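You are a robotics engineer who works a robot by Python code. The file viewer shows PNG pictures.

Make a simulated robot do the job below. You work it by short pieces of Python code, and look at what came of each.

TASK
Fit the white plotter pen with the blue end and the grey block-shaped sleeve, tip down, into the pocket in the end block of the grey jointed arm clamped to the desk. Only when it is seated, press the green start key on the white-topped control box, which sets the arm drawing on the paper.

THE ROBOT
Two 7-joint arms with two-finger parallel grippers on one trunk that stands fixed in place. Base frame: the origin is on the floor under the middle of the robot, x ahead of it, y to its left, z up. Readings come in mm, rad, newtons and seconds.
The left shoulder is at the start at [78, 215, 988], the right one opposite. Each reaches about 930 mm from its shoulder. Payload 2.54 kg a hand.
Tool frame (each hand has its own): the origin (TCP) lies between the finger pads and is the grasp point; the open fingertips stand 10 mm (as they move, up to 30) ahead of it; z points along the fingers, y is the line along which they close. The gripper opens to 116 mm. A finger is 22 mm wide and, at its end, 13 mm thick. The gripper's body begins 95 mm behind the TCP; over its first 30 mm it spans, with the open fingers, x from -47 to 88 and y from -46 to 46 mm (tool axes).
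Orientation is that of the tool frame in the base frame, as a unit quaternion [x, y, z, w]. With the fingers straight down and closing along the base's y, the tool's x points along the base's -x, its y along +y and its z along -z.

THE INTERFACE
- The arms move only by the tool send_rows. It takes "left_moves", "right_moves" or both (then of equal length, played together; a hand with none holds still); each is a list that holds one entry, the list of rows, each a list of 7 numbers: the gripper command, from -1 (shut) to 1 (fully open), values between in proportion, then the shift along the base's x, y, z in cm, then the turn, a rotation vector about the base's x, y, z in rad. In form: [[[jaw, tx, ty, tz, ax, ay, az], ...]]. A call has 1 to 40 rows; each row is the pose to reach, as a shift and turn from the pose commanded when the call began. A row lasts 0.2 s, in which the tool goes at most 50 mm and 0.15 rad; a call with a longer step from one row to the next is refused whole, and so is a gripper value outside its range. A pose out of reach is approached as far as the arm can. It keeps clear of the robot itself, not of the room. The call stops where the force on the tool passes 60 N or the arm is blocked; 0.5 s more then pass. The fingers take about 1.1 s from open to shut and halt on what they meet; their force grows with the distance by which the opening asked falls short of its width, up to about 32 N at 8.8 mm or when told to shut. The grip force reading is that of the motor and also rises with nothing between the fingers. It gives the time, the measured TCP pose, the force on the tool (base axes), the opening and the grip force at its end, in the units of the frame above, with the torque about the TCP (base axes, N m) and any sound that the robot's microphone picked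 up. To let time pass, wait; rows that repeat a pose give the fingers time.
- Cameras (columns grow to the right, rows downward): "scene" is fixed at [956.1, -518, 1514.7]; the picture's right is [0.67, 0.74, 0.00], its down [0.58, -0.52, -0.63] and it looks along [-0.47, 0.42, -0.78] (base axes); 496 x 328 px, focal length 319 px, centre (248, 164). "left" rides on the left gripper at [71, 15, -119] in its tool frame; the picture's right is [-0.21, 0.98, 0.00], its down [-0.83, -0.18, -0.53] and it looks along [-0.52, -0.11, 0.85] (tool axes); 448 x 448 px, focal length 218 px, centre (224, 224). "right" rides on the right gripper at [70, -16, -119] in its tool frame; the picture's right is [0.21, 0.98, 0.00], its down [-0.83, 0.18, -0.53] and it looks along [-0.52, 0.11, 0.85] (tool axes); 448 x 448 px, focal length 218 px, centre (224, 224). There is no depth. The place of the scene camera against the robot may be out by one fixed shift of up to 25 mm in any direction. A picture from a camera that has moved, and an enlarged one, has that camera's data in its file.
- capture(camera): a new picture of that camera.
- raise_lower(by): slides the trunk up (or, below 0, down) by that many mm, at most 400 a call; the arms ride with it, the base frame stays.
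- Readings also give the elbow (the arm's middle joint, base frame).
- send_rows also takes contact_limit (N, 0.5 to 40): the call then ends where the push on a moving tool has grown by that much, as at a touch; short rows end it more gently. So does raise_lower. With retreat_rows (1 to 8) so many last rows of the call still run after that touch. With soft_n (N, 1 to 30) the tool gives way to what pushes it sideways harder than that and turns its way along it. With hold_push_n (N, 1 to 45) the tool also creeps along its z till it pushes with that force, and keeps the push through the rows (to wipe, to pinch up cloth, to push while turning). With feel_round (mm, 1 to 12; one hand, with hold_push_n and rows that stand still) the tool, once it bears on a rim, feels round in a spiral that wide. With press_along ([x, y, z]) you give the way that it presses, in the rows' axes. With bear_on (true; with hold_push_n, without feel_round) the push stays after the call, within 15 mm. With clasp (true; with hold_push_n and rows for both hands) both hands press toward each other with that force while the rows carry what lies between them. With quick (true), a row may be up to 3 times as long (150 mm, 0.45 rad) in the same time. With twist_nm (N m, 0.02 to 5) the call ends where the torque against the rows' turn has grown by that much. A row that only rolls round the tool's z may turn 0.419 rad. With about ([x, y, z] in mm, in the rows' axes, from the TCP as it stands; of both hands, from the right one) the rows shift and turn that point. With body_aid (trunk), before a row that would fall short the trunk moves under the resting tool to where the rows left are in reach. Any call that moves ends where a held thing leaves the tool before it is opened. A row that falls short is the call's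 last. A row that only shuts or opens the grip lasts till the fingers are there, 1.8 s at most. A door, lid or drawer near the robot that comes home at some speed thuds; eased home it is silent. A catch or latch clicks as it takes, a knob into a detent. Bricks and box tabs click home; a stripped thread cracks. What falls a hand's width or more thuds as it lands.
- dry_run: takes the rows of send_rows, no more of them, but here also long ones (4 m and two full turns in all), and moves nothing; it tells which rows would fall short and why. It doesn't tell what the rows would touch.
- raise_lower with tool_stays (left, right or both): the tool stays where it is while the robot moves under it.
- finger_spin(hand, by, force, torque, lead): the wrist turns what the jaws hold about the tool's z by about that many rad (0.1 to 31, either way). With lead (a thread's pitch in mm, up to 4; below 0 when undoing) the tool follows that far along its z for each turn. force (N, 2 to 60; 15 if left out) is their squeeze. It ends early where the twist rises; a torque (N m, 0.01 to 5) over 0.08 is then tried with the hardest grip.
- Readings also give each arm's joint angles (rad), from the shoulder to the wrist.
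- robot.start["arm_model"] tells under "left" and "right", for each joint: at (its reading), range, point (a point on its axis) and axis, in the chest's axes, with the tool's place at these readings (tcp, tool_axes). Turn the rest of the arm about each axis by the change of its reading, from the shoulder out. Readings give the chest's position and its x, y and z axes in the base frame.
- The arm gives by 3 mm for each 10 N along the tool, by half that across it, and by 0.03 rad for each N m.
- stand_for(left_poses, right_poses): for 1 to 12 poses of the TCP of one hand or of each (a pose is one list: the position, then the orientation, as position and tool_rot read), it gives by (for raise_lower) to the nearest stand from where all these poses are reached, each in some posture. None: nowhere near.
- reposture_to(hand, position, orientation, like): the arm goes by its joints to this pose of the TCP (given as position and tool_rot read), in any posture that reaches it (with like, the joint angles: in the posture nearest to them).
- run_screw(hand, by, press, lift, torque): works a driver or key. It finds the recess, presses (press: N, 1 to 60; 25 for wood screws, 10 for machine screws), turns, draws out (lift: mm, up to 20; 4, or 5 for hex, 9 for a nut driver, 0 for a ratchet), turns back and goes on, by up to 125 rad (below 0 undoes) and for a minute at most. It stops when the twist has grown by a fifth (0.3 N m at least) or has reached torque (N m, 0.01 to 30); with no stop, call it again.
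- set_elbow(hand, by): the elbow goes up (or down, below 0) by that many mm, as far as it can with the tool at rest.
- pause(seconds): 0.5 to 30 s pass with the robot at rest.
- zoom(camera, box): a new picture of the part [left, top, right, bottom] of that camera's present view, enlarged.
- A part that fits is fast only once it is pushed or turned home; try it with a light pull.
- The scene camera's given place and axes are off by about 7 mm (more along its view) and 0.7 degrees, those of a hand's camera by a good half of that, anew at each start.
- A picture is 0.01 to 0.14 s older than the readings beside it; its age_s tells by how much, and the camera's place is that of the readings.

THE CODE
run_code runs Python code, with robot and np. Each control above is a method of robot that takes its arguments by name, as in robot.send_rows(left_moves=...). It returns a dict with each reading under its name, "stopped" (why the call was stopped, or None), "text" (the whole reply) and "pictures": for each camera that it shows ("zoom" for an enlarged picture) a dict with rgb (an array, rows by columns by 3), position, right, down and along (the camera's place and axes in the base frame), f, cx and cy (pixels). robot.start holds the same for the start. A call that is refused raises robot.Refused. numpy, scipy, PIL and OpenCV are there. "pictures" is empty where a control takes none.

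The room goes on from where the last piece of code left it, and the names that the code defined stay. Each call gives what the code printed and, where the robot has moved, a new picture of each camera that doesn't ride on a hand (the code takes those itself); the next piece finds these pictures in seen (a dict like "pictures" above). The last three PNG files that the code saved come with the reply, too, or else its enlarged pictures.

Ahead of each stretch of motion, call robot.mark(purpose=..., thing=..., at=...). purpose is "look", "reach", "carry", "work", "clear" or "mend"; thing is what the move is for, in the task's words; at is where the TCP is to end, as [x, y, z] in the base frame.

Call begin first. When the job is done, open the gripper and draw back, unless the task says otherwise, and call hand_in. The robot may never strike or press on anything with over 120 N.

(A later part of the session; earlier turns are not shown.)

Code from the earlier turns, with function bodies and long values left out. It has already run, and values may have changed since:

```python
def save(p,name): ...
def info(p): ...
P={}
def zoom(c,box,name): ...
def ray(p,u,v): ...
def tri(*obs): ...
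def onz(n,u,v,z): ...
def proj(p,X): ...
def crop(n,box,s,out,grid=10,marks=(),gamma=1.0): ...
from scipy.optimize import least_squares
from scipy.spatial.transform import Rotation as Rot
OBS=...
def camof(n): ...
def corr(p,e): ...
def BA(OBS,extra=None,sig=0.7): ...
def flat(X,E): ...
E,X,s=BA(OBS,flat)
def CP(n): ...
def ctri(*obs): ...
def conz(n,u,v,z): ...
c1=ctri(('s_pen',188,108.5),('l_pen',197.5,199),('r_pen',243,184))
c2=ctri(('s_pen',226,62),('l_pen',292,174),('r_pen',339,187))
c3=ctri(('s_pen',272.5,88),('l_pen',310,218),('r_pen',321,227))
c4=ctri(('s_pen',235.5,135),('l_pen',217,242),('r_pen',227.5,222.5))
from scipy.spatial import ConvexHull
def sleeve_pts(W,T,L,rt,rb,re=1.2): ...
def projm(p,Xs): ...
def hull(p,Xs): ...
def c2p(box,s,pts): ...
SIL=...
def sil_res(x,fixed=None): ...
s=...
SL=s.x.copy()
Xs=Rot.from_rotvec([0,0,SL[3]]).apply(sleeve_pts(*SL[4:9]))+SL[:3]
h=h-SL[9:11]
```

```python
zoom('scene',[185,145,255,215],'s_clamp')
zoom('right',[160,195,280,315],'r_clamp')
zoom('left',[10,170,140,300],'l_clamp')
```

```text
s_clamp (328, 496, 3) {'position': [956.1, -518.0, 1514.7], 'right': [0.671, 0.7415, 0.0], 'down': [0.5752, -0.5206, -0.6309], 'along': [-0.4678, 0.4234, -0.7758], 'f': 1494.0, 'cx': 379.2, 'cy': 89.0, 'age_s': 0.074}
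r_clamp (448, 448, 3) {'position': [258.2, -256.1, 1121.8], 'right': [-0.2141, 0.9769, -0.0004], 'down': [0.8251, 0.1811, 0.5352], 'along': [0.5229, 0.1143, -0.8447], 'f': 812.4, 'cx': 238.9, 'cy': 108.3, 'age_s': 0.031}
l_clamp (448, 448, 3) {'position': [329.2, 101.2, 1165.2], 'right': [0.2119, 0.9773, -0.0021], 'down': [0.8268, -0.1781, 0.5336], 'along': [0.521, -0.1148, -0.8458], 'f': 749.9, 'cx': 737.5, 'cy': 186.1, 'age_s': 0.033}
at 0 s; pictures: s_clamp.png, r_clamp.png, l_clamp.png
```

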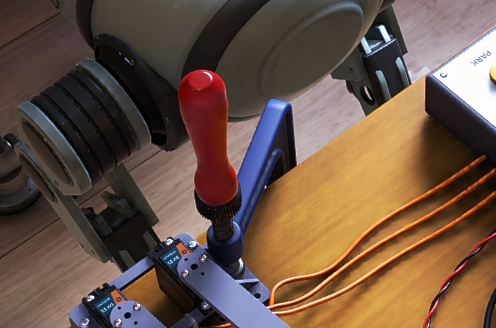

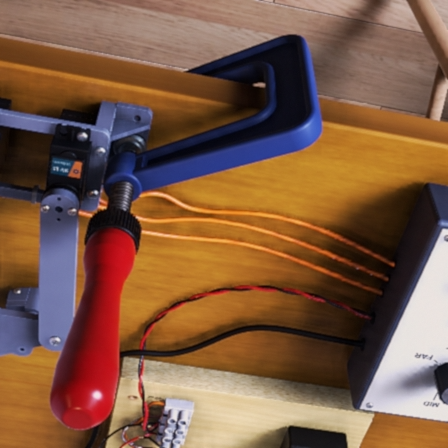

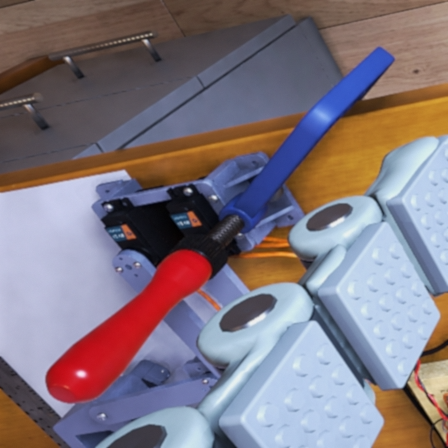

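```python
print('handle top',ctri(('s_clamp',201,81),('r_clamp',78,414),('l_clamp',60,390)))
print('toggle box',ctri(('s_pen',30,280),('l_box',104,412)))
aP=np.array([-np.sin(SL[3]),np.cos(SL[3]),0]); wP=np.array([np.cos(SL[3]),np.sin(SL[3]),0]); nP=np.array([0,0,1.])
Rpen0=np.c_[wP,aP,nP]
Rpen1=np.c_[[0,1,0],[0,0,-1],[-1,0,0]].astype(float)
def Rgrasp(th,ph):  # tool axes in the pen frame (w,a,n)
    th,ph=np.radians([th,ph])
    dn=np.array([np.sin(ph),0,-np.cos(ph)]); a=np.array([0,1.,0])
    z=np.cos(th)*dn+np.sin(th)*a; x=np.cos(th)*a-np.sin(th)*dn
    return np.c_[x,np.cross(z,x),z]
ST={'r':robot.start}
def pose(h,r=None):
    r=r or ST['r']; return np.array(r[h+'_position'],float),Rot.from_quat(r[h+'_tool_rot'])
CMD={h:pose(h) for h in ('left','right')}
def row(h,j,p,R):
    p0,R0=CMD[h]
    return [float(j)]+((np.array(p)-p0)/10).tolist()+(R*R0.inv()).as_rotvec().tolist()
for th,ph in [(33,0),(33,5),(33,8),(33,12),(45,8),(25,8)]:
    G=Rgrasp(th,ph); R0=Rot.from_matrix(Rpen0@G); R1=Rot.from_matrix(Rpen1@G)
    g=SL[:3]-48*aP-R0.apply([0,0,18])
    e=np.array([685,-470,830])-R1.apply([0,0,18])
    r=robot.dry_run(right_moves=[[row('right',0,g+[0,0,100],R0),row('right',0,g,R0),row('right',0,g+[-30,0,150],R0),row('right',0,e+[0,0,150],R1),row('right',0,e,R1)]])
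    print(th,ph,g,np.linalg.norm(g-R0.apply([0,0,235])-[78,-215,988]),r['text'])
print(r.keys())
```

```text
handle top (array([ 523.3, -259.7,  925.4]), [1.0, 0.2, 1.0])
toggle box (array([746.4, -97. , 792.7]), [1.0, 1.0])
33 0 [746.833  29.368 769.489] 697.2151025742548 right hand would fall short: row 1, 2, 3, 4 (row 1: joint 1, 2 at its end (1 is at the shoulder); short by 223.0 mm and 0.663 rad; another posture of the arm reaches the last pose; with body_aid the robot looks for a place from which the rows are in reach)
33 5 [745.531  29.182 769.432] 678.7645396653749 right hand would fall short: row 1, 2, 3, 4 (row 1: joint 1, 2 at its end (1 is at the shoulder); short by 206.0 mm and 0.593 rad; another posture of the arm reaches the last pose; with body_aid the robot looks for a place from which the rows are in reach)
33 8 [744.753  29.072 769.342] 667.7810654252229 right hand would fall short: row 1, 2, 3, 4 (row 1: joint 1, 2 at its end (1 is at the shoulder); short by 195.0 mm and 0.559 rad; another posture of the arm reaches the last pose; with body_aid the robot looks for a place from which the rows are in reach)
33 12 [743.726  28.925 769.159] 653.3090589459987 right hand would fall short: row 1, 2, 3, 4, 5 (row 1: joint 1, 2 at its end (1 is at the shoulder); short by 179.0 mm and 0.506 rad; another posture of the arm reaches the last pose; with body_aid the robot looks for a place from which the rows are in reach)
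45 8 [745.492  26.223 766.997] 674.4220055785216 right hand would fall short: row 1, 2, 3, 4, 5 (row 1: joint 1, 2 at its end (1 is at the shoulder); short by 182.0 mm and 0.541 rad; another posture of the arm reaches the last pose; with body_aid the robot looks for a place from which the rows are in reach)
25 8 [744.276  31.222 770.548] 666.6448333776478 right hand would fall short: row 1, 2, 3, 4 (row 1: joint 1, 2 at its end (1 is at the shoulder); short by 206.0 mm and 0.576 rad; another posture of the arm reaches the last pose; with body_aid the robot looks for a place from which the rows are in reach)
dict_keys(['stopped', 'text', 'right hand would fall short', 'pictures'])
at 0 s; pictures: scene
```

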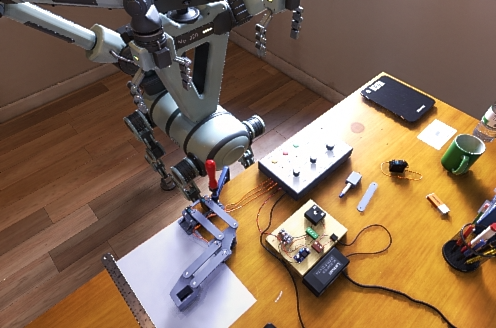

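```python
AM=robot.start['arm_model']; CH=np.array(robot.start['chest position'],float)
def fk(h,q,ch=None):
    m=AM[h]; R=np.eye(3); t=np.zeros(3); pts=[]; axs=[]
    for i in range(7):
        p=np.array(m['point'][i]); a=np.array(m['axis'][i]); a=a/np.linalg.norm(a)
        pts.append(R@p+t); axs.append(R@a)
        Ri=Rot.from_rotvec(a*(q[i]-m['at'][i])).as_matrix()
        t=R@(p-Ri@p)+t; R=R@Ri
    ch=CH if ch is None else ch
    return R@np.array(m['tcp'])+t+ch, R@np.array(m['tool_axes']).T, np.array(pts)+ch, np.array(axs)
def ik(h,p,R,q0,ch=None,w=0.3):
    rg=np.array(AM[h]['range']); Rm=R.as_matrix()
    def f(q):
        a,b,_,_=fk(h,q,ch); return np.r_[a-p,300*Rot.from_matrix(b@Rm.T).as_rotvec(),w*(q-q0)]
    s=least_squares(f,np.clip(q0,rg[:,0]+1e-3,rg[:,1]-1e-3),bounds=(rg[:,0],rg[:,1]),max_nfev=80)
    return s.x,np.linalg.norm(s.fun[:6])
qR0=np.array(AM['right']['at'])
print(fk('right',qR0)[:2])
G=Rgrasp(33,8); R0=Rot.from_matrix(Rpen0@G); R1=Rot.from_matrix(Rpen1@G)
g=SL[:3]-48*aP-R0.apply([0,0,18]); e=np.array([685,-470,830])-R1.apply([0,0,18])
rng=np.random.default_rng(0); rg=np.array(AM['right']['range'])
for nm,p,R in [('g',g,R0),('e',e,R1)]:
    S=[]
    for k in range(60):
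        q,er=ik('right',p,R,rng.uniform(rg[:,0],rg[:,1]))
        if er<1: S.append(q)
    S.sort(key=lambda q:(np.sign(q[5]),q[2]))
    for q in S: print(nm,q.round(2),fk('right',q)[2][3].round(0))
```

```text
(array([ 329.1, -241.4, 1000.8]), array([[-1., -0.,  0.],
       [-0.,  1., -0.],
       [-0., -0., -1.]]))
g [ 1.66  0.12 -1.97  0.64  2.49 -1.14  1.7 ] [ 428. -239. 1011.]
g [ 1.59  0.14 -1.75  0.64  2.26 -1.19  1.75] [ 428. -245.  992.]
g [ 1.55  0.14 -1.6   0.64  2.11 -1.23  1.78] [ 428. -246.  978.]
g [ 1.5   0.14 -1.47  0.64  1.97 -1.27  1.8 ] [ 427. -246.  966.]
g [ 1.47  0.14 -1.37  0.64  1.87 -1.3   1.82] [ 427. -244.  957.]
g [ 1.47  0.14 -1.35  0.64  1.86 -1.31  1.82] [ 426. -244.  956.]
g [ 1.45  0.13 -1.3   0.64  1.8  -1.32  1.82] [ 426. -243.  951.]
g [ 1.32  0.06 -0.82  0.64  1.34 -1.48  1.82] [ 421. -222.  913.]
g [ 1.25 -0.02 -0.5   0.64  1.02 -1.58  1.78] [ 416. -198.  896.]
g [ 1.24 -0.05 -0.42  0.64  0.95 -1.6   1.77] [ 415. -191.  892.]
g [ 1.24 -0.06 -0.37  0.64  0.89 -1.61  1.76] [ 414. -187.  891.]
g [ 1.23 -0.08 -0.3   0.64  0.82 -1.63  1.74] [ 413. -180.  889.]
g [ 1.22 -0.23  0.14  0.64  0.37 -1.71  1.62] [ 406. -140.  888.]
g [ 1.25 -0.33  0.49  0.64  0.02 -1.73  1.51] [ 401. -111.  900.]
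g [ 1.76 -0.4   2.37  0.64 -1.67 -1.37  1.17] [ 403.  -92. 1036.]
g [ 1.77 -0.4   2.39  0.64 -1.69 -1.36  1.17] [ 403.  -93. 1038.]
g [ 1.8  -0.35  2.57  0.64 -1.85 -1.31  1.18] [ 405. -104. 1048.]
g [ 1.8  -0.35  2.57  0.64 -1.85 -1.31  1.18] [ 405. -104. 1048.]
g [ 1.8  -0.   -2.57  0.64  0.02  1.08 -1.65] [ 423. -204. 1052.]
g [ 1.72  0.09 -2.19  0.64 -0.41  1.11 -1.51] [ 426. -229. 1028.]
g [ 1.68  0.11 -2.03  0.64 -0.58  1.13 -1.46] [ 427. -237. 1016.]
g [ 1.57  0.14 -1.67  0.64 -0.96  1.21 -1.37] [ 428. -246.  985.]
g [ 1.57  0.14 -1.66  0.64 -0.97  1.21 -1.37] [ 428. -246.  984.]
g [ 1.52  0.14 -1.52  0.64 -1.11  1.25 -1.35] [ 427. -246.  971.]
g [ 1.49  0.14 -1.43  0.64 -1.21  1.28 -1.33] [ 427. -245.  962.]
g [ 1.44  0.13 -1.27  0.64 -1.37  1.33 -1.32] [ 426. -242.  948.]
g [ 1.37  0.1  -1.04  0.64 -1.59  1.41 -1.31] [ 424. -234.  929.]
g [ 1.28  0.01 -0.62  0.64 -1.99  1.54 -1.34] [ 418. -208.  902.]
g [ 1.23 -0.07 -0.35  0.64 -2.27  1.62 -1.39] [ 414. -185.  890.]
g [ 1.31 -0.4   0.79  0.63  2.86  1.72 -1.73] [399. -92. 918.]
g [ 1.31 -0.4   0.79  0.63  2.86  1.72 -1.73] [399. -92. 918.]
g [ 1.8  -0.35  2.57  0.64  1.29  1.31 -1.96] [ 405. -104. 1048.]
e [ 2.21  1.41 -2.35  1.69  1.46 -0.43  0.23] [ 143. -559. 1018.]
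e [ 1.98  1.43 -2.08  1.69  1.43 -0.47  0.22] [ 142. -560. 1004.]
e [ 1.95  1.44 -2.05  1.69  1.43 -0.48  0.22] [ 142. -560. 1003.]
e [ 1.4   1.45 -1.44  1.69  1.39 -0.55  0.19] [ 140. -561.  980.]
e [ 1.15  1.44 -1.16  1.69  1.37 -0.58  0.18] [ 140. -560.  969.]
e [ 0.67  1.38 -0.6   1.69  1.31 -0.68  0.14] [ 141. -557.  936.]
e [ 0.62  1.36 -0.53  1.69  1.3  -0.7   0.13] [ 141. -556.  930.]
e [-0.6   2.57 -0.35  1.69 -1.43 -0.47 -2.4 ] [ 258. -412. 1216.]
e [ 0.47  1.27 -0.3   1.69  1.25 -0.8   0.09] [ 145. -548.  899.]
e [-0.54  2.4  -0.23  1.69 -1.55 -0.29 -2.43] [ 226. -455. 1196.]
e [ 0.41  1.19 -0.16  1.69  1.2  -0.88  0.05] [ 150. -539.  874.]
e [-0.49  2.13 -0.03  1.69 -2.86 -0.03 -1.36] [ 183. -512. 1143.]
e [-0.49  2.07  0.03  1.69  2.02 -0.07 -0.02] [ 174. -523. 1126.]
e [ 0.39  0.95  0.07  1.69  1.06 -1.1  -0.08] [ 174. -502.  809.]
e [-0.5   2.    0.11  1.69  1.74 -0.14  0.2 ] [ 166. -533. 1107.]
e [ 0.41  0.87  0.14  1.69  1.   -1.17 -0.13] [ 185. -484.  789.]
e [ 0.43  0.78  0.21  1.69  0.94 -1.25 -0.18] [ 198. -465.  772.]
e [ 0.44  0.75  0.23  1.69  0.92 -1.28 -0.2 ] [ 204. -457.  766.]
e [-0.54  1.91  0.23  1.69  1.61 -0.23  0.25] [ 157. -545. 1080.]
e [-0.62  1.83  0.38  1.69  1.54 -0.31  0.25] [ 150. -552. 1056.]
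e [ 0.62  0.36  0.52  1.69  0.59 -1.57 -0.52] [ 280. -348.  733.]
e [ 0.67  0.28  0.59  1.69  0.51 -1.62 -0.6 ] [ 298. -323.  736.]
e [ 0.92  0.01  0.89  1.69  0.14 -1.74 -0.95] [ 364. -235.  785.]
e [ 2.14  0.03  2.27  1.69 -1.04 -1.12 -2.09] [ 379. -240. 1166.]
e [ 2.14  1.42 -2.27  1.69 -1.69  0.45 -2.92] [ 143. -559. 1014.]
e [ 1.98  1.44 -2.08  1.69 -1.71  0.48 -2.93] [ 142. -560. 1004.]
e [ 1.86  1.44 -1.95  1.69 -1.72  0.49 -2.93] [ 141. -560.  999.]
e [ 1.76  1.45 -1.84  1.69 -1.73  0.51 -2.94] [ 141. -561.  994.]
e [ 1.7   1.45 -1.77  1.69 -1.73  0.51 -2.94] [ 141. -561.  992.]
e [ 1.68  1.45 -1.74  1.69 -1.74  0.52 -2.94] [ 141. -561.  991.]
e [ 1.52  1.45 -1.57  1.69 -1.75  0.54 -2.95] [ 140. -561.  984.]
e [ 1.    1.43 -0.99  1.69 -1.79  0.61 -2.97] [ 140. -560.  961.]
e [ 0.67  1.38 -0.6   1.69 -1.83  0.68 -3.  ] [ 141. -557.  936.]
e [ 0.67  1.38 -0.6   1.69 -1.83  0.68 -3.  ] [ 141. -557.  936.]
e [ 0.67  1.38 -0.6   1.69 -1.83  0.68 -3.  ] [ 141. -557.  936.]
e [-0.49  2.18 -0.06  1.69  1.09  0.06  1.01] [ 189. -504. 1153.]
e [-0.49  2.16 -0.05  1.69  0.83  0.04  1.25] [ 186. -508. 1148.]
e [-0.49  2.14 -0.03  1.69  0.39  0.03  1.67] [ 183. -511. 1144.]
e [ 0.54  0.49  0.42  1.69 -2.43  1.48  2.75] [ 252. -387.  736.]
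e [ 0.74  0.19  0.68  1.69 -2.74  1.67  2.44] [ 319. -294.  745.]
e [ 1.33 -0.19  1.36  1.69  2.8   1.69  1.72] [ 417. -169.  908.]
e [ 1.58 -0.21  1.63  1.69  2.56  1.58  1.49] [ 425. -163.  989.]
e [ 2.06 -0.04  2.17  1.69  2.17  1.21  1.11] [ 393. -219. 1143.]
e [2.12 0.01 2.25 1.69 2.12 1.14 1.07] [ 383. -234. 1161.]
e [2.39 0.3  2.57 1.69 1.89 0.78 0.87] [ 318. -328. 1217.]
at 0 s; pictures: none, as the robot has not moved
```

```python
for dz in (0,60):
  for th,ph in [(33,6),(33,8),(33,12),(33,16),(40,8),(40,12),(45,10),(25,8),(25,12)]:
    G=Rgrasp(th,ph); R0=Rot.from_matrix(Rpen0@G); R1=Rot.from_matrix(Rpen1@G)
    g=SL[:3]-48*aP-R0.apply([0,0,18]); e=np.array([685,-470,830])-R1.apply([0,0,18])
    ch=CH+[0,0,dz]
    qg,eg=ik('right',g,R0,np.array([1.75,0.05,-2.3,.64,-.3,1.1,-1.55]),ch)
    out=[]
    for up in (0,60):
        qe,ee=ik('right',e+[0,0,up],R1,np.array([2.0,1.3,-2.1,1.69,-1.7,.48,-2.8]),ch); out+= [qe.round(2),round(ee,1)]
    print(dz,th,ph,qg.round(2),round(eg,1),*out)
```

```text
0 33 6 [ 1.72  0.03 -2.29  0.55 -0.28  1.17 -1.54] 0.0 [ 2.01  1.43 -2.11  1.71 -1.81  0.48 -2.8 ] 0.0 [ 2.1   1.43 -2.05  1.7  -1.71  0.63 -2.88] 0.0
0 33 8 [ 1.75  0.07 -2.29  0.64 -0.29  1.09 -1.55] 0.0 [ 2.01  1.43 -2.11  1.69 -1.71  0.47 -2.92] 0.0 [ 2.09  1.43 -2.04  1.68 -1.64  0.62 -2.97] 0.0
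0 33 12 [ 1.79  0.12 -2.3   0.78 -0.31  0.96 -1.56] 0.0 [ 2.38  1.37 -2.57  1.69 -1.58  0.37 -3.  ] 11.7 [ 2.42  1.4  -2.42  1.69 -1.57  0.55 -3.  ] 15.5
0 33 16 [ 1.82  0.16 -2.3   0.9  -0.33  0.84 -1.58] 0.0 [ 2.38  1.37 -2.57  1.7  -1.61  0.36 -3.  ] 29.3 [ 2.49  1.38 -2.52  1.71 -1.57  0.51 -3.  ] 33.7
0 40 8 [ 1.69  0.1  -2.22  0.61 -0.24  1.12 -1.64] 0.0 [ 2.03  1.38 -2.1   1.64 -1.61  0.63 -2.98] 0.0 [ 2.11  1.37 -2.02  1.62 -1.57  0.78 -3.  ] 1.3
0 40 12 [ 1.72  0.16 -2.22  0.74 -0.25  1.   -1.66] 0.0 [ 2.23  1.35 -2.33  1.65 -1.57  0.57 -3.  ] 15.8 [ 2.18  1.37 -2.11  1.65 -1.57  0.75 -3.  ] 19.4
0 45 10 [ 1.66  0.15 -2.17  0.64 -0.2   1.09 -1.71] 0.0 [ 2.06  1.33 -2.1   1.6  -1.57  0.73 -3.  ] 10.1 [ 2.03  1.33 -1.9   1.59 -1.57  0.9  -3.  ] 13.4
0 25 8 [ 1.8   0.   -2.37  0.65 -0.35  1.09 -1.45] 0.0 [ 1.95  1.48 -2.12  1.73 -1.91  0.28 -2.77] 0.0 [ 2.05  1.49 -2.06  1.74 -1.75  0.44 -2.9 ] 0.0
0 25 12 [ 1.85  0.05 -2.38  0.8  -0.37  0.95 -1.45] 0.0 [ 2.34  1.43 -2.57  1.71 -1.64  0.19 -3.  ] 7.1 [ 2.51  1.45 -2.57  1.73 -1.62  0.36 -3.  ] 11.2
60 33 6 [ 1.61  0.01 -2.3   0.49 -0.29  1.13 -1.6 ] 0.0 [ 1.88  1.4  -2.15  1.68 -1.97  0.33 -2.66] 0.0 [ 2.01  1.43 -2.11  1.71 -1.81  0.48 -2.8 ] 0.0
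60 33 8 [ 1.64  0.05 -2.3   0.59 -0.3   1.05 -1.6 ] 0.0 [ 1.9   1.4  -2.17  1.66 -1.82  0.31 -2.82] 0.0 [ 2.01  1.43 -2.11  1.69 -1.71  0.47 -2.92] 0.0
60 33 12 [ 1.68  0.1  -2.3   0.74 -0.31  0.91 -1.62] 0.0 [ 2.21  1.34 -2.57  1.65 -1.59  0.2  -3.  ] 7.8 [ 2.38  1.37 -2.57  1.69 -1.58  0.37 -3.  ] 11.7
60 33 16 [ 1.71  0.15 -2.3   0.86 -0.34  0.79 -1.63] 0.0 [ 2.21  1.34 -2.57  1.66 -1.62  0.19 -3.  ] 24.7 [ 2.38  1.37 -2.57  1.7  -1.61  0.36 -3.  ] 29.3
60 40 8 [ 1.58  0.07 -2.22  0.52 -0.24  1.1  -1.7 ] 0.0 [ 1.94  1.36 -2.16  1.62 -1.66  0.47 -2.94] 0.0 [ 2.03  1.38 -2.1   1.64 -1.61  0.63 -2.98] 0.0
60 40 12 [ 1.61  0.14 -2.21  0.68 -0.25  0.96 -1.73] 0.0 [ 2.16  1.32 -2.44  1.63 -1.57  0.39 -3.  ] 12.3 [ 2.23  1.35 -2.33  1.65 -1.57  0.57 -3.  ] 15.8
60 45 10 [ 1.54  0.11 -2.17  0.54 -0.2   1.08 -1.79] 0.0 [ 2.02  1.31 -2.23  1.59 -1.57  0.56 -3.  ] 7.1 [ 2.06  1.33 -2.1   1.6  -1.57  0.73 -3.  ] 10.1
60 25 8 [ 1.69 -0.01 -2.38  0.62 -0.36  1.03 -1.49] 0.0 [ 1.64  1.45 -1.96  1.69 -2.28  0.15 -2.43] 0.0 [ 1.95  1.48 -2.12  1.73 -1.91  0.28 -2.77] 0.0
60 25 12 [ 1.75  0.04 -2.39  0.77 -0.38  0.88 -1.49] 0.0 [ 2.15  1.38 -2.57  1.65 -1.64  0.01 -3.  ] 2.8 [ 2.34  1.43 -2.57  1.71 -1.64  0.19 -3.  ] 7.1
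at 0 s; pictures: none, as the robot has not moved
```

```python
G=Rgrasp(33,8); R0=Rot.from_matrix(Rpen0@G); R1=Rot.from_matrix(Rpen1@G)
g=SL[:3]-48*aP-R0.apply([0,0,18])
for tgt in (g+[-40,-60,150],g+[-90,-90,230]):
  for q0 in ([1.9,0.2,-2.1,1.0,-.5,1.3,-1.5],[1.9,0.2,-2.0,1.0,2.5,-1.3,1.7]):
    q1,er=ik('right',tgt,R0,np.array(q0)); print('tgt',tgt,q1.round(2),er)
    for t in np.linspace(0,1,11):
        p,R,pts,_=fk('right',qR0+(q1-qR0)*t); print('  ',p.round(0),R[:,2].round(2),'elb',pts[3].round(0),'wr',pts[5].round(0))
```

```text
tgt [704.753 -30.928 919.342] [ 2.01  0.32 -2.11  0.95 -0.49  1.22 -1.36] 0.00010670514015917935
   [ 329. -241. 1001.] [ 0. -0. -1.] elb [  73. -466. 1233.] wr [ 329. -241. 1236.]
   [ 360. -283. 1021.] [ 0.1   0.3  -0.95] elb [  44. -512. 1172.] wr [ 337. -354. 1244.]
   [ 392. -321. 1022.] [ 0.18  0.56 -0.81] elb [  41. -545. 1102.] wr [ 350. -451. 1213.]
   [ 432. -341. 1005.] [ 0.22  0.74 -0.63] elb [  65. -563. 1036.] wr [ 381. -516. 1153.]
   [ 479. -333.  977.] [ 0.19  0.86 -0.47] elb [ 111. -565.  982.] wr [ 434. -535. 1087.]
   [ 530. -293.  949.] [ 0.12  0.93 -0.35] elb [ 173. -551.  949.] wr [ 501. -511. 1032.]
   [ 577. -229.  926.] [ 0.03  0.95 -0.32] elb [ 241. -523.  942.] wr [ 569. -452. 1000.]
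   [ 612. -156.  909.] [-0.06  0.93 -0.36] elb [ 305. -482.  961.] wr [ 626. -374.  995.]
   [640. -91. 897.] [-0.11  0.86 -0.49] elb [ 355. -431. 1002.] wr [ 666. -294. 1013.]
   [669. -47. 896.] [-0.09  0.74 -0.67] elb [ 384. -373. 1058.] wr [ 689. -221. 1053.]
   [705. -31. 919.] [ 0.04  0.56 -0.83] elb [ 389. -309. 1121.] wr [ 696. -162. 1114.]
tgt [704.753 -30.928 919.342] [ 1.96  0.34 -2.    0.95  2.54 -1.25  1.83] 8.496329148651294e-05
   [ 329. -241. 1001.] [ 0. -0. -1.] elb [  73. -466. 1233.] wr [ 329. -241. 1236.]
   [ 371. -203. 1067.] [ 0.15  0.63 -0.76] elb [  45. -511. 1173.] wr [ 337. -351. 1246.]
   [ 433. -234. 1170.] [ 0.36  0.91 -0.2 ] elb [  42. -544. 1105.] wr [ 348. -448. 1218.]
   [ 506. -332. 1237.] [0.55 0.77 0.32] elb [  64. -562. 1038.] wr [ 377. -514. 1162.]
   [ 599. -434. 1221.] [0.73 0.44 0.53] elb [ 108. -565.  984.] wr [ 428. -538. 1098.]
   [ 704. -468. 1137.] [0.89 0.21 0.4 ] elb [ 168. -552.  950.] wr [ 494. -519. 1043.]
   [ 791. -411. 1031.] [0.97 0.23 0.08] elb [ 235. -526.  941.] wr [ 563. -464. 1011.]
   [ 829. -295.  945.] [ 0.88  0.4  -0.26] elb [ 299. -486.  956.] wr [ 622. -388. 1005.]
   [ 813. -174.  896.] [ 0.64  0.56 -0.53] elb [ 351. -436.  994.] wr [ 664. -305. 1021.]
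   [764. -85. 888.] [ 0.32  0.61 -0.73] elb [ 383. -379. 1047.] wr [ 688. -228. 1058.]
   [705. -31. 919.] [ 0.04  0.56 -0.83] elb [ 392. -316. 1108.] wr [ 696. -162. 1115.]
tgt [654.753 -60.928 999.342] [ 2.18  0.46 -2.08  1.13 -0.51  1.29 -1.26] 0.0032735780737727887
   [ 329. -241. 1001.] [ 0. -0. -1.] elb [  73. -466. 1233.] wr [ 329. -241. 1236.]
   [ 354. -281. 1022.] [ 0.1   0.28 -0.96] elb [  40. -509. 1175.] wr [ 330. -346. 1247.]
   [ 379. -315. 1027.] [ 0.18  0.52 -0.83] elb [  33. -541. 1109.] wr [ 337. -438. 1224.]
   [ 412. -333. 1018.] [ 0.21  0.71 -0.67] elb [  53. -560. 1046.] wr [ 361. -499. 1177.]
   [ 453. -325. 1003.] [ 0.19  0.83 -0.52] elb [  96. -566.  996.] wr [ 408. -521. 1125.]
   [ 498. -291.  989.] [ 0.12  0.91 -0.41] elb [ 155. -557.  968.] wr [ 470. -504. 1085.]
   [ 540. -236.  980.] [ 0.02  0.93 -0.37] elb [ 220. -536.  966.] wr [ 535. -454. 1067.]
   [ 573. -171.  975.] [-0.07  0.91 -0.41] elb [ 280. -503.  990.] wr [ 588. -385. 1072.]
   [ 599. -112.  973.] [-0.11  0.84 -0.52] elb [ 325. -460. 1036.] wr [ 625. -311. 1096.]
   [625. -73. 977.] [-0.08  0.73 -0.68] elb [ 349. -410. 1097.] wr [ 644. -244. 1137.]
   [655. -61. 999.] [ 0.04  0.56 -0.83] elb [ 348. -354. 1164.] wr [ 646. -192. 1194.]
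tgt [654.753 -60.928 999.342] [ 2.14  0.48 -1.99  1.13  2.55 -1.32  1.92] 0.00026138386332962775
   [ 329. -241. 1001.] [ 0. -0. -1.] elb [  73. -466. 1233.] wr [ 329. -241. 1236.]
   [ 366. -199. 1067.] [ 0.15  0.62 -0.77] elb [  41. -509. 1176.] wr [ 330. -345. 1248.]
   [ 419. -222. 1175.] [ 0.36  0.91 -0.22] elb [  33. -541. 1111.] wr [ 335. -435. 1227.]
   [ 483. -312. 1255.] [0.53 0.79 0.31] elb [  52. -560. 1048.] wr [ 359. -497. 1183.]
   [ 566. -411. 1260.] [0.69 0.47 0.54] elb [  94. -566.  998.] wr [ 404. -523. 1133.]
   [ 666. -451. 1199.] [0.86 0.25 0.45] elb [ 151. -558.  968.] wr [ 464. -509. 1093.]
   [ 753. -403. 1112.] [0.95 0.25 0.16] elb [ 215. -538.  964.] wr [ 529. -463. 1074.]
   [ 793. -296. 1036.] [ 0.89  0.42 -0.18] elb [ 275. -506.  985.] wr [ 584. -395. 1078.]
   [ 776. -184.  988.] [ 0.66  0.58 -0.48] elb [ 322. -464. 1028.] wr [ 622. -321. 1101.]
   [ 722. -103.  975.] [ 0.34  0.63 -0.7 ] elb [ 350. -415. 1086.] wr [ 643. -250. 1141.]
   [655. -61. 999.] [ 0.04  0.56 -0.83] elb [ 353. -360. 1152.] wr [ 646. -192. 1195.]
at 0 s; pictures: none, as the robot has not moved
```

```python
TH,PH=31,6.5
G=Rgrasp(TH,PH); R0=Rot.from_matrix(Rpen0@G); R1=Rot.from_matrix(Rpen1@G)
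for d in (10,27):
    g=SL[:3]-41*aP-R0.apply([0,0,d]); e=np.array([685,-470,782+41])-R1.apply([0,0,d])
    qg,eg=ik('right',g,R0,np.array([1.75,0.05,-2.3,.64,-.3,1.1,-1.55])); print(g,qg.round(2),eg,np.linalg.norm(g-R0.apply([0,0,235])-[78,-215,988]))
    for up in (0,60,100):
        qe,ee=ik('right',e+[0,0,up],R1,np.array([2.0,1.3,-2.1,1.69,-1.7,.48,-2.7])); print('   ',qe.round(2),ee)
HT=np.array([523.3,-259.7,925.4])
def hand_pts(op=116):
    pts=[[x,y*(op/2+k),z] for x in(-11,11) for y in(-1,1) for k in (0,22) for z in (10,-20,-50,-80)]
    pts+=[[x,y,z] for x in(-50,20,90) for y in(-60,0,60) for z in(-95,-130,-170)]
    return np.array(pts,float)
def clampdist(X):
    d=X-HT; return np.sqrt(np.maximum(np.hypot(d[:,0],d[:,1])-15,0)**2+np.maximum(d[:,2],0)**2).min()
def armpts(pts): return np.r_[np.linspace(pts[3],pts[5],12)]
for tgt in ([690,-30,1030],[700,-20,1000],[680,-40,1060]):
    q1,er=ik('right',np.array(tgt),R0,np.array([2.1,0.3,-2.1,1.0,-.5,1.3,-1.3])); c=[];c2=[]
    for t in np.linspace(0,1,41):
        p,R,pts,_=fk('right',qR0+(q1-qR0)*t); c.append(clampdist(hand_pts()@R.T+p)); c2.append(clampdist(armpts(pts))-50)
    print(tgt,q1.round(2),er,min(c),min(c2))
```

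```text
[744.229  40.768 762.91 ] [ 1.72  0.   -2.31  0.56 -0.3   1.14 -1.51] 0.00017867239760622176 674.3831877251241
    [ 1.97  1.42 -2.13  1.69 -1.85  0.4  -2.77] 0.00013706135981195663
    [ 2.07  1.43 -2.07  1.7  -1.73  0.55 -2.87] 0.00016173066115707184
    [ 2.13  1.42 -2.02  1.68 -1.68  0.64 -2.91] 0.0002358961216230948
[743.831  31.867 777.388] [ 1.76  0.03 -2.31  0.59 -0.3   1.15 -1.51] 0.00010698808382157799 671.9151479553384
    [ 2.    1.47 -2.12  1.74 -1.84  0.44 -2.8 ] 0.00011858591211676161
    [ 2.09  1.47 -2.04  1.74 -1.74  0.59 -2.88] 0.0001717600166389681
    [ 2.15  1.46 -2.    1.72 -1.68  0.69 -2.92] 0.0002344953511948092
[690, -30, 1030] [ 2.13  0.23 -2.08  0.76 -0.46  1.47 -1.29] 0.00038413060337303193 0.48615586596554294 103.71600714964583
[700, -20, 1000] [ 2.08  0.22 -2.08  0.76 -0.47  1.42 -1.3 ] 0.0003752004321843489 0.0 87.09022255463267
[680, -40, 1060] [ 2.17  0.24 -2.07  0.74 -0.45  1.53 -1.28] 0.0004268123968531603 4.132933796372545 119.44162062299597
at 0 s; pictures: none, as the robot has not moved
```

```python
def sweep(qa,qb,op,ch=None,verbose=False):
    c=[];c2=[];dev=[]
    pa=fk('right',qa,ch)[0];pb=fk('right',qb,ch)[0]
    for t in np.linspace(0,1,41):
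        p,R,pts,_=fk('right',qa+(qb-qa)*t,ch); X_=hand_pts(op)@R.T+p; c.append(clampdist(X_)); c2.append(clampdist(armpts(pts))-50)
        u=np.clip((p-pa)@(pb-pa)/((pb-pa)@(pb-pa)),0,1); dev.append(np.linalg.norm(p-pa-u*(pb-pa)))
        if verbose and round(t*40)%4==0: print('  ',p.round(0),'y',R[:,1].round(2),'x',R[:,0].round(2),round(c[-1]),X_[:,2].min().round())
    return round(min(c)),round(min(c2)),round(max(dev))
q1,er=ik('right',np.array([680,-40,1060]),R0,np.array([2.1,0.3,-2.1,1.0,-.5,1.3,-1.3]))
print(sweep(qR0,q1,116,verbose=True),sweep(qR0,q1,28))
for tgt in ([680,-40,1060],[640,-40,1060],[600,-60,1100],[700,0,1000]):
  for j3 in (-1.6,-2.0,-2.4):
    q1,er=ik('right',np.array(tgt),R0,np.array([2.1,0.3,j3,1.0,-.5-(j3+2.1),1.3,-1.3]))
    print(tgt,q1.round(2),round(er,1),sweep(qR0,q1,116),sweep(qR0,q1,28))
```

```text
[ 329. -241. 1001.] y [-0.  1. -0.] x [-1. -0. -0.] 184 991.0
   [ 358. -288. 1030.] y [0.29 0.9  0.32] x [-0.95  0.31 -0.  ] 168 995.0
   [ 387. -332. 1037.] y [0.48 0.66 0.57] x [-0.86  0.49  0.15] 161 981.0
   [ 424. -356. 1024.] y [0.61 0.4  0.69] x [-0.77  0.52  0.38] 148 959.0
   [ 472. -351. 1003.] y [0.71 0.21 0.67] x [-0.68  0.43  0.59] 118 938.0
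   [ 524. -312.  984.] y [0.81 0.14 0.56] x [-0.58  0.31  0.75] 54 928.0
   [ 572. -249.  975.] y [0.89 0.18 0.43] x [-0.46  0.25  0.85] 4 929.0
   [ 609. -177.  976.] y [0.93 0.26 0.28] x [-0.35  0.3   0.89] 39 940.0
   [ 637. -112.  985.] y [0.94 0.3  0.15] x [-0.27  0.45  0.85] 96 959.0
   [ 659.  -65. 1010.] y [0.96 0.26 0.07] x [-0.23  0.66  0.72] 158 989.0
   [ 680.  -40. 1060.] y [0.98 0.14 0.11] x [-0.18  0.84  0.51] 233 1037.0
(4, 119, 167) (22, 119, 167)
[680, -40, 1060] [ 2.02  0.29 -1.62  0.74 -0.86  1.62 -1.15] 0.0 (15, 132, 198) (45, 132, 198)
[680, -40, 1060] [ 2.14  0.26 -1.98  0.74 -0.54  1.54 -1.25] 0.0 (5, 124, 173) (25, 124, 173)
[680, -40, 1060] [ 2.25  0.19 -2.33  0.74 -0.21  1.5  -1.37] 0.0 (8, 101, 149) (16, 101, 149)
[640, -40, 1060] [ 2.06  0.42 -1.64  1.02 -0.83  1.54 -1.03] 0.0 (35, 156, 168) (50, 156, 168)
[640, -40, 1060] [ 2.23  0.38 -1.99  1.02 -0.54  1.44 -1.16] 0.0 (41, 147, 146) (48, 147, 146)
[640, -40, 1060] [ 2.36  0.3  -2.3   1.02 -0.25  1.38 -1.3 ] 0.0 (38, 123, 123) (38, 123, 123)
[600, -60, 1100] [ 2.15  0.5  -1.63  1.13 -0.79  1.58 -0.97] 0.0 (72, 192, 153) (78, 192, 153)
[600, -60, 1100] [ 2.33  0.46 -1.98  1.13 -0.52  1.48 -1.1 ] 0.0 (74, 183, 133) (77, 183, 133)
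[600, -60, 1100] [ 2.47  0.38 -2.28  1.13 -0.27  1.42 -1.24] 0.0 (75, 160, 113) (75, 160, 113)
[700, 0, 1000] [ 1.93  0.22 -1.64  0.74 -0.88  1.52 -1.16] 0.0 (0, 91, 204) (32, 91, 204)
[700, 0, 1000] [ 2.05  0.19 -1.99  0.74 -0.55  1.43 -1.26] 0.0 (0, 84, 179) (9, 84, 179)
[700, 0, 1000] [ 2.15  0.12 -2.33  0.74 -0.21  1.39 -1.37] 0.0 (0, 64, 154) (0, 64, 154)
at 0 s; pictures: none, as the robot has not moved
```

```python
pL,RL=pose('left'); LH=RL.apply(hand_pts(116))+pL
def lclear(qa,qb):
    m=1e9
    for t in np.linspace(0,1,21):
        p,R,pts,_=fk('right',qa+(qb-qa)*t); X_=hand_pts(116)@R.T+p
        m=min(m,np.linalg.norm(X_[:,None]-LH[None],axis=2).min())
    return round(m)
for tgt in ([600,-70,1080],[570,-90,1070],[540,-100,1060],[500,-120,1050],[560,-90,1100],[590,-80,1110]):
    q1,er=ik('right',np.array(tgt),R0,np.array([2.3,0.5,-1.95,1.3,-.55,1.4,-1.1]))
    print(tgt,q1.round(2),round(er,1),sweep(qR0,q1,116),lclear(qR0,q1))
```

```text
[600, -70, 1080] [ 2.3   0.51 -1.97  1.19 -0.56  1.45 -1.1 ] 0.0 (69, 181, 129) 110
[570, -90, 1070] [ 2.35  0.62 -1.98  1.36 -0.57  1.41 -1.07] 0.0 (85, 194, 114) 110
[540, -100, 1060] [ 2.39  0.71 -1.99  1.5  -0.59  1.37 -1.02] 0.0 (101, 203, 101) 111
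[500, -120, 1050] [ 2.44  0.83 -2.    1.67 -0.61  1.36 -0.98] 0.0 (121, 217, 88) 119
[560, -90, 1100] [ 2.39  0.61 -1.97  1.32 -0.55  1.47 -1.05] 0.0 (97, 209, 116) 106
[590, -80, 1110] [ 2.34  0.51 -1.96  1.15 -0.54  1.52 -1.09] 0.0 (81, 197, 131) 111
at 0 s; pictures: none, as the robot has not moved
```

```python
def show(r,h='right'):
    ST['r']=r
    print('t',r['time_s'],'stopped',r['stopped'])
    for k in ('position','tool_rot','wrist_force','ft_torque','opening','gripper_force','joint angles','elbow'):
        if h+'_'+k in r: print('  ',k,r[h+'_'+k])
    print('   chest',r.get('chest position'),[ (k,r[k]) for k in r if not k.startswith(('left_','right_')) and k not in('text','pictures','time_s','stopped','chest position','chest axes')])
tgt=np.array([570,-90,1070.])
q1,er=ik('right',tgt,R0,np.array([2.3,0.5,-1.95,1.3,-.55,1.4,-1.1]))
robot.mark(purpose='reach',thing='white plotter pen',at=g.round().tolist())
r=robot.reposture_to(hand='right',position=tgt.tolist(),orientation=R0.as_quat().tolist(),like=q1.tolist())
show(r); CMD['right']=(tgt,R0)
TP={}
def cap(c,name):
    r=robot.capture(camera=c); p=r['pictures'][c]; P[name]=p; save(p,name+'.png'); TP[name]=pose('right'); return p
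cap('right','r1');
```

```text
t 5.0 stopped None
   position [570.4, -90.5, 1069.2]
   tool_rot [0.62, 0.736, 0.217, -0.165]
   wrist_force [-0.5, -0.1, -0.3]
   ft_torque [0.05, -0.04, -0.01]
   opening 115.7
   gripper_force 0.0
   joint angles [2.297, 0.639, -1.899, 1.36, -0.637, 1.435, -1.028]
   elbow [298.6, -409.7, 1179.2]
   chest [48.5, -0.7, 987.6] [('trunk travel left (down, up)', [-225.0, 64.0])]
at 5 s; pictures: scene, r1.png
```

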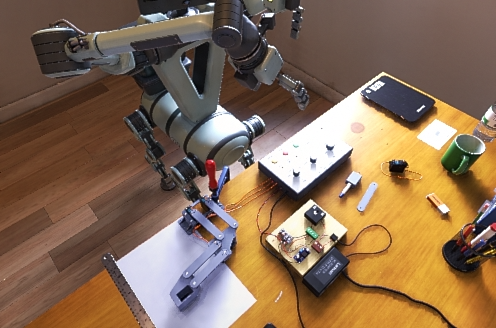

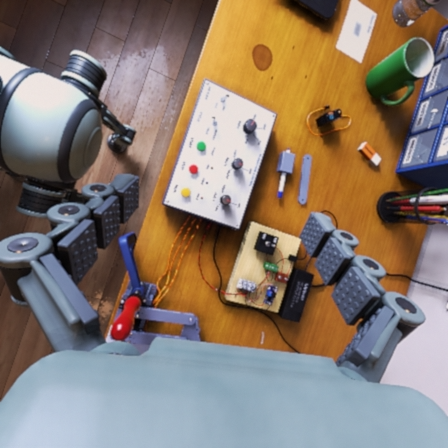

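```python
zoom('right',[255,138,330,213],'r1_pen'); zoom('right',[150,85,300,235],'r1_box')
for n,pn in [('tip','r1_pen'),('h1','r1_pen'),('h2','r1_pen'),('end','r1_pen')]+[(k,'r1_box') for k in ('yel','red','grn','stall','done','run','bs1','bs2','bs3')]:
    print(n,proj(CP(pn),X[n]).round(1))
e=np.array([685,-470,782+41])-R1.apply([0,0,27])
from scipy.spatial.transform import Slerp
Rm=Slerp([0,1],Rot.concatenate([R0,R1]))
r=robot.dry_run(right_moves=[[row('right',-.5,g+[-5,-25,70],R0),row('right',-.5,g,R0),row('right',-1,g+[-10,-20,100],R0),row('right',-1,[700,-200,980],Rm(.35)),row('right',-1,[680,-400,980],Rm(.75)),row('right',-1,e+[0,0,80],R1),row('right',-1,e,R1)]])
print(r['text'])
```

```text
r1_pen (448, 448, 3) {'position': [539.0, -95.9, 1206.3], 'right': [0.9237, 0.3115, 0.223], 'down': [0.3075, -0.9501, 0.0533], 'along': [0.2285, 0.0194, -0.9734], 'f': 1299.8, 'cx': -185.2, 'cy': 513.7, 'age_s': 0.05}
r1_box (448, 448, 3) {'position': [539.0, -95.9, 1206.3], 'right': [0.9237, 0.3115, 0.223], 'down': [0.3075, -0.9501, 0.0533], 'along': [0.2285, 0.0194, -0.9734], 'f': 649.9, 'cx': 221.0, 'cy': 415.1, 'age_s': 0.05}
tip [203.9  60.7]
h1 [317.2 125.9]
h2 [286.6 372.9]
end [149.2 359.3]
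yel [107.  323.9]
red [130.1 254.8]
grn [153.4 185.6]
stall [155.8 341.7]
done [171.2 295.9]
run [185.7 251.6]
bs1 [ 53.7 351.2]
bs2 [261.4 421.6]
bs3 [368.7  93.9]
every row is in reach
at 5 s; pictures: scene, r1_pen.png, r1_box.png
```

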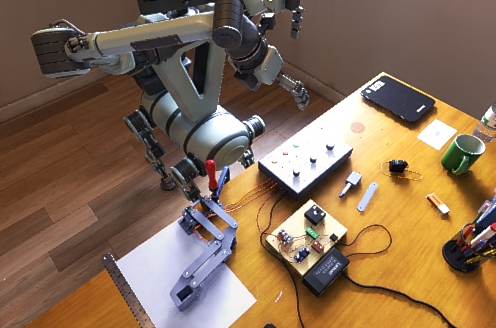

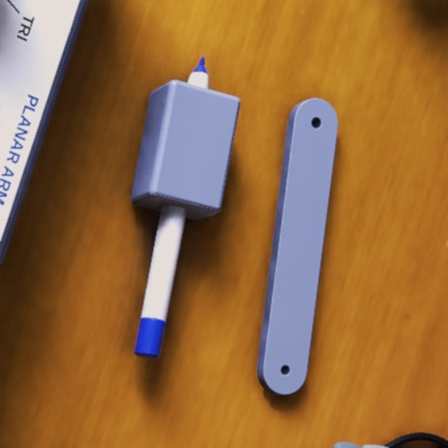

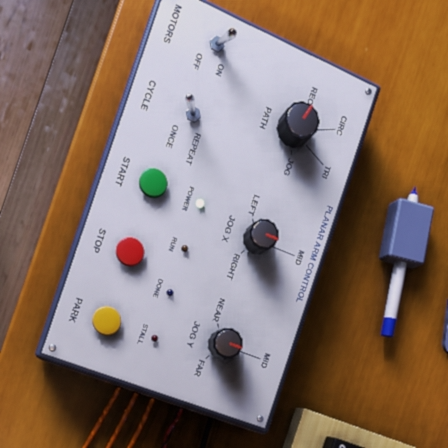

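```python
for n,o in dict(tip=('r1_pen',202.7,56.5),h1=('r1_pen',316,122.3),h2=('r1_pen',285,370.3),end=('r1_pen',147.3,355),
  yel=('r1_box',106.5,321),red=('r1_box',129.7,252),grn=('r1_box',153,183),stall=('r1_box',154.5,338.7),done=('r1_box',169.7,293),run=('r1_box',184.5,248.7),bs1=('r1_box',52,348),bs2=('r1_box',260,419),bs3=('r1_box',368,91.5)).items(): OBS[n].append(o)
E,X,s=BA(OBS,flat); print(E,np.sqrt(np.mean(s.fun**2)))
for n in X: print(n,X[n].round(1),[ (proj(corr(P[pn],E[camof(pn)]),X[n])-[u,v]).round(1).tolist() for pn,u,v in OBS[n]])
from scipy.interpolate import CubicSpline, PchipInterpolator
def path(h,wps,vmax=42.,wmax=0.125,ease=True,n=None):
    # wps: list of (jaw,pos,Rot); smooth way from the commanded pose, eased at both ends
    p0,Rc=CMD[h]; Ps=np.array([p0]+[w[1] for w in wps],float); Rs=[Rc]+[w[2] for w in wps]
    J=[JAW[h]]+[w[0] for w in wps]
    rv=np.array([(R*Rc.inv()).as_rotvec() for R in Rs])
    seg=[max(np.linalg.norm(Ps[i+1]-Ps[i])/vmax,(Rs[i+1]*Rs[i].inv()).magnitude()/wmax,1e-3) for i in range(len(wps))]
    T=np.r_[0,np.cumsum(seg)]
    f=PchipInterpolator(T,np.c_[Ps,rv])
    N=n or int(np.ceil(T[-1]))+(2 if ease else 0)
    while True:
        v=np.ones(N)
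        if ease and N>=5: v[0]=v[-1]=.35; v[1]=v[-2]=.75
        ts=np.cumsum(v)/v.sum()*T[-1]; Y=f(ts)
        PP=np.r_[[p0],Y[:,:3]]; RR=[Rc]+[Rot.from_rotvec(y[3:])*Rc for y in Y]
        if np.linalg.norm(np.diff(PP,axis=0),axis=1).max()<49 and max((RR[i+1]*RR[i].inv()).magnitude() for i in range(N))<.147: break
        N+=1
    return [row(h,np.interp(t,T,J),PP[i+1],RR[i+1]) for i,t in enumerate(ts)]
JAW={'left':1.,'right':1.}
def go(h,wps,**k):
    pk={a:k.pop(a) for a in ('vmax','wmax','ease','n') if a in k}
    rows=path(h,wps,**pk)
    r=robot.send_rows(**{h+'_moves':[rows]},**k); show(r,h)
    JAW[h]=wps[-1][0]
    CMD[h]=(np.array(wps[-1][1],float),wps[-1][2]) if not r['stopped'] else pose(h,r)
    return r
```

```text
[[-4.577 -9.112 13.125 -0.001 -0.003  0.003]
 [ 1.278  1.096 -0.254 -0.003 -0.002 -0.002]
 [ 0.484  0.583  0.255  0.002  0.001 -0.   ]] 0.3289744173640196
tip [732.4 121.9 755.9] [[0.0, -0.1], [0.2, -0.2], [-0.2, 0.3], [-0.1, 0.1]]
h1 [787.4 118.9 751.7] [[0.2, -0.1], [-0.1, -0.1], [-0.1, 0.1], [-0.1, -0.1]]
h2 [807.2  24.8 751.7] [[-0.1, 0.0], [-0.1, 0.2], [-0.5, -0.2], [0.1, -0.8]]
end [748.4   9.5 755.9] [[-0.4, 0.4], [0.5, 0.1], [0.1, 0.1]]
scrA [ 654.6 -440.5  801.3] [[-0.1, -0.0], [0.0, 0.1]]
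scrB [ 683.3 -440.9  801.3] [[-0.1, 0.1], [0.1, -0.1]]
yel [548.2 -54.  789.2] [[0.2, 0.2], [0.1, -0.1], [0.0, 0.2], [-0.4, 0.0]]
red [548.3  -8.1 789.2] [[0.1, 0.6], [-0.0, -0.5], [0.1, 0.6], [-0.4, 0.0]]
grn [548.5  38.1 789.8] [[-0.2, 0.2], [0.3, 0.3], [-0.3, -0.1]]
stall [580.8 -54.3 787.4] [[0.2, -0.3], [-0.1, 0.1], [-0.0, -0.3], [0.1, 0.2]]
done [580.9 -23.1 787.2] [[-0.1, -0.2], [0.0, 0.2], [0.0, -0.3], [0.3, 0.1]]
run [580.8   7.1 787.4] [[-0.0, -0.2], [0.0, 0.2], [0.0, -0.2], [0.1, 0.1]]
bs1 [522.4 -80.9 786.8] [[-0.4, -0.0], [0.0, 0.0], [0.2, -0.0], [0.4, 0.1]]
bs2 [664.7 -81.5 787.3] [[-0.0, 0.1], [-0.2, 0.1], [0.3, -0.1], [0.1, 0.1]]
bs3 [665.2 153.1 787.1] [[0.2, -0.2], [-0.1, -0.2], [0.0, 0.1]]
j1 [ 633.3 -327.   801.1] [[0.3, -0.1], [-0.4, -0.2]]
j2 [ 632.9 -280.8  800.8] [[0.1, -0.1], [-0.2, -0.1]]
j3 [ 673.6 -346.3  800.8] [[0.2, -0.2], [-0.3, 0.0]]
at 5 s; pictures: none, as the robot has not moved
```

```python
aP=(X['tip']-X['end']); aP[2]=0; aP/=np.linalg.norm(aP); wP=np.cross(aP,nP); Rpen0=np.c_[wP,aP,nP]
SC=X['tip']-35.9*aP; print(SC,np.degrees(np.arctan2(-aP[0],aP[1])))
R0=Rot.from_matrix(Rpen0@G)
g=SC-41*aP-R0.apply([0,0,27]); pre=g+[0,0,35]-R0.apply([0,0,20]); print(g,pre)
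robot.mark(purpose='reach',thing='white plotter pen',at=g.round().tolist())
r=go('right',[(-.2,[705,-5,930],R0),(-.55,pre,R0)])
cap('right','r2'); zoom('scene',[315,130,405,220],'s2')
```

```text
[737.459  86.369 755.917] 8.078446574261351
[742.581  31.64  778.912] [742.107  21.168 830.945]
t 8.0 stopped None
   position [741.3, 20.4, 830.4]
   tool_rot [0.62, 0.735, 0.217, -0.168]
   wrist_force [0.5, -0.2, 0.5]
   ft_torque [-0.01, -0.02, 0.03]
   opening 25.7
   gripper_force 0.0
   joint angles [1.742, 0.115, -1.932, 0.614, -0.689, 1.269, -1.375]
   elbow [424.2, -238.2, 1041.9]
   chest [48.5, -0.6, 987.9] [("right joints allow a turn about the tool's z of", [4.538, -1.571]), ('trunk travel left (down, up)', [-225.0, 64.0])]
s2 (328, 496, 3) {'position': [956.1, -518.0, 1514.7], 'right': [0.671, 0.7415, 0.0], 'down': [0.5752, -0.5206, -0.6309], 'along': [-0.4678, 0.4234, -0.7758], 'f': 1162.0, 'cx': -160.2, 'cy': 123.9, 'age_s': 0.053}
at 8 s; pictures: scene, r2.png, s2.png
```

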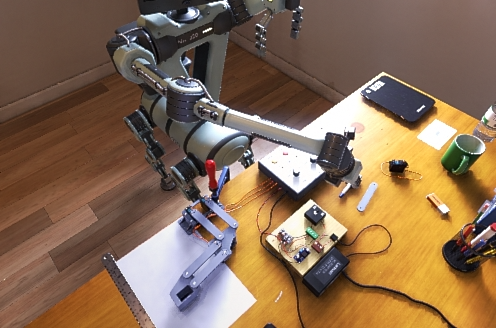

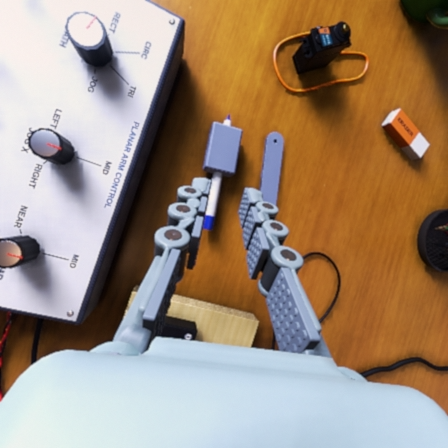

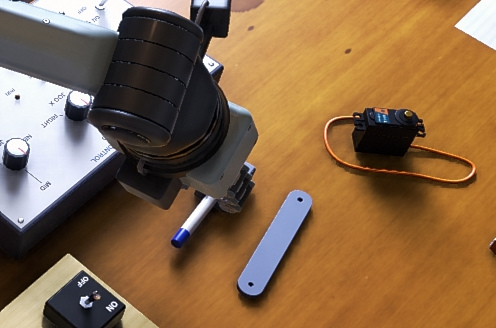

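```python
zoom('right',[175,105,305,235],'r2_pen'); zoom('right',[170,160,290,280],'r2_f')
pT,RT=pose('right'); 
def toolproj(n,Xt,pp=None):
    p_,R_=pp or pose('right'); return projm(CP(n),R_.apply(np.atleast_2d(Xt))+p_)
mk=[]
for z in (10,20,30):
    for y in (-12.85,12.85):
        mk.append(list(toolproj('r2_f',[[-11,y,z],[11,y,z]])))
crop('r2_f',(0,0,448,448),2,'a.png',marks=mk,grid=20)
crop('r2_pen',(0,0,448,448),2,'b.png',marks=[proj(CP('r2_pen'),X[k]) for k in('tip','end','h1','h2')],grid=20)
```

```text
r2_pen (448, 448, 3) {'position': [712.5, 14.4, 967.3], 'right': [0.9233, 0.3158, 0.2189], 'down': [0.3129, -0.9485, 0.0487], 'along': [0.2229, 0.0235, -0.9745], 'f': 749.9, 'cx': 168.9, 'cy': 410.1, 'age_s': 0.043}
r2_f (448, 448, 3) {'position': [712.5, 14.4, 967.3], 'right': [0.9233, 0.3158, 0.2189], 'down': [0.3129, -0.9485, 0.0487], 'along': [0.2229, 0.0235, -0.9745], 'f': 812.4, 'cx': 201.6, 'cy': 238.9, 'age_s': 0.043}
at 8 s; pictures: r2_f.png, a.png, b.png
```

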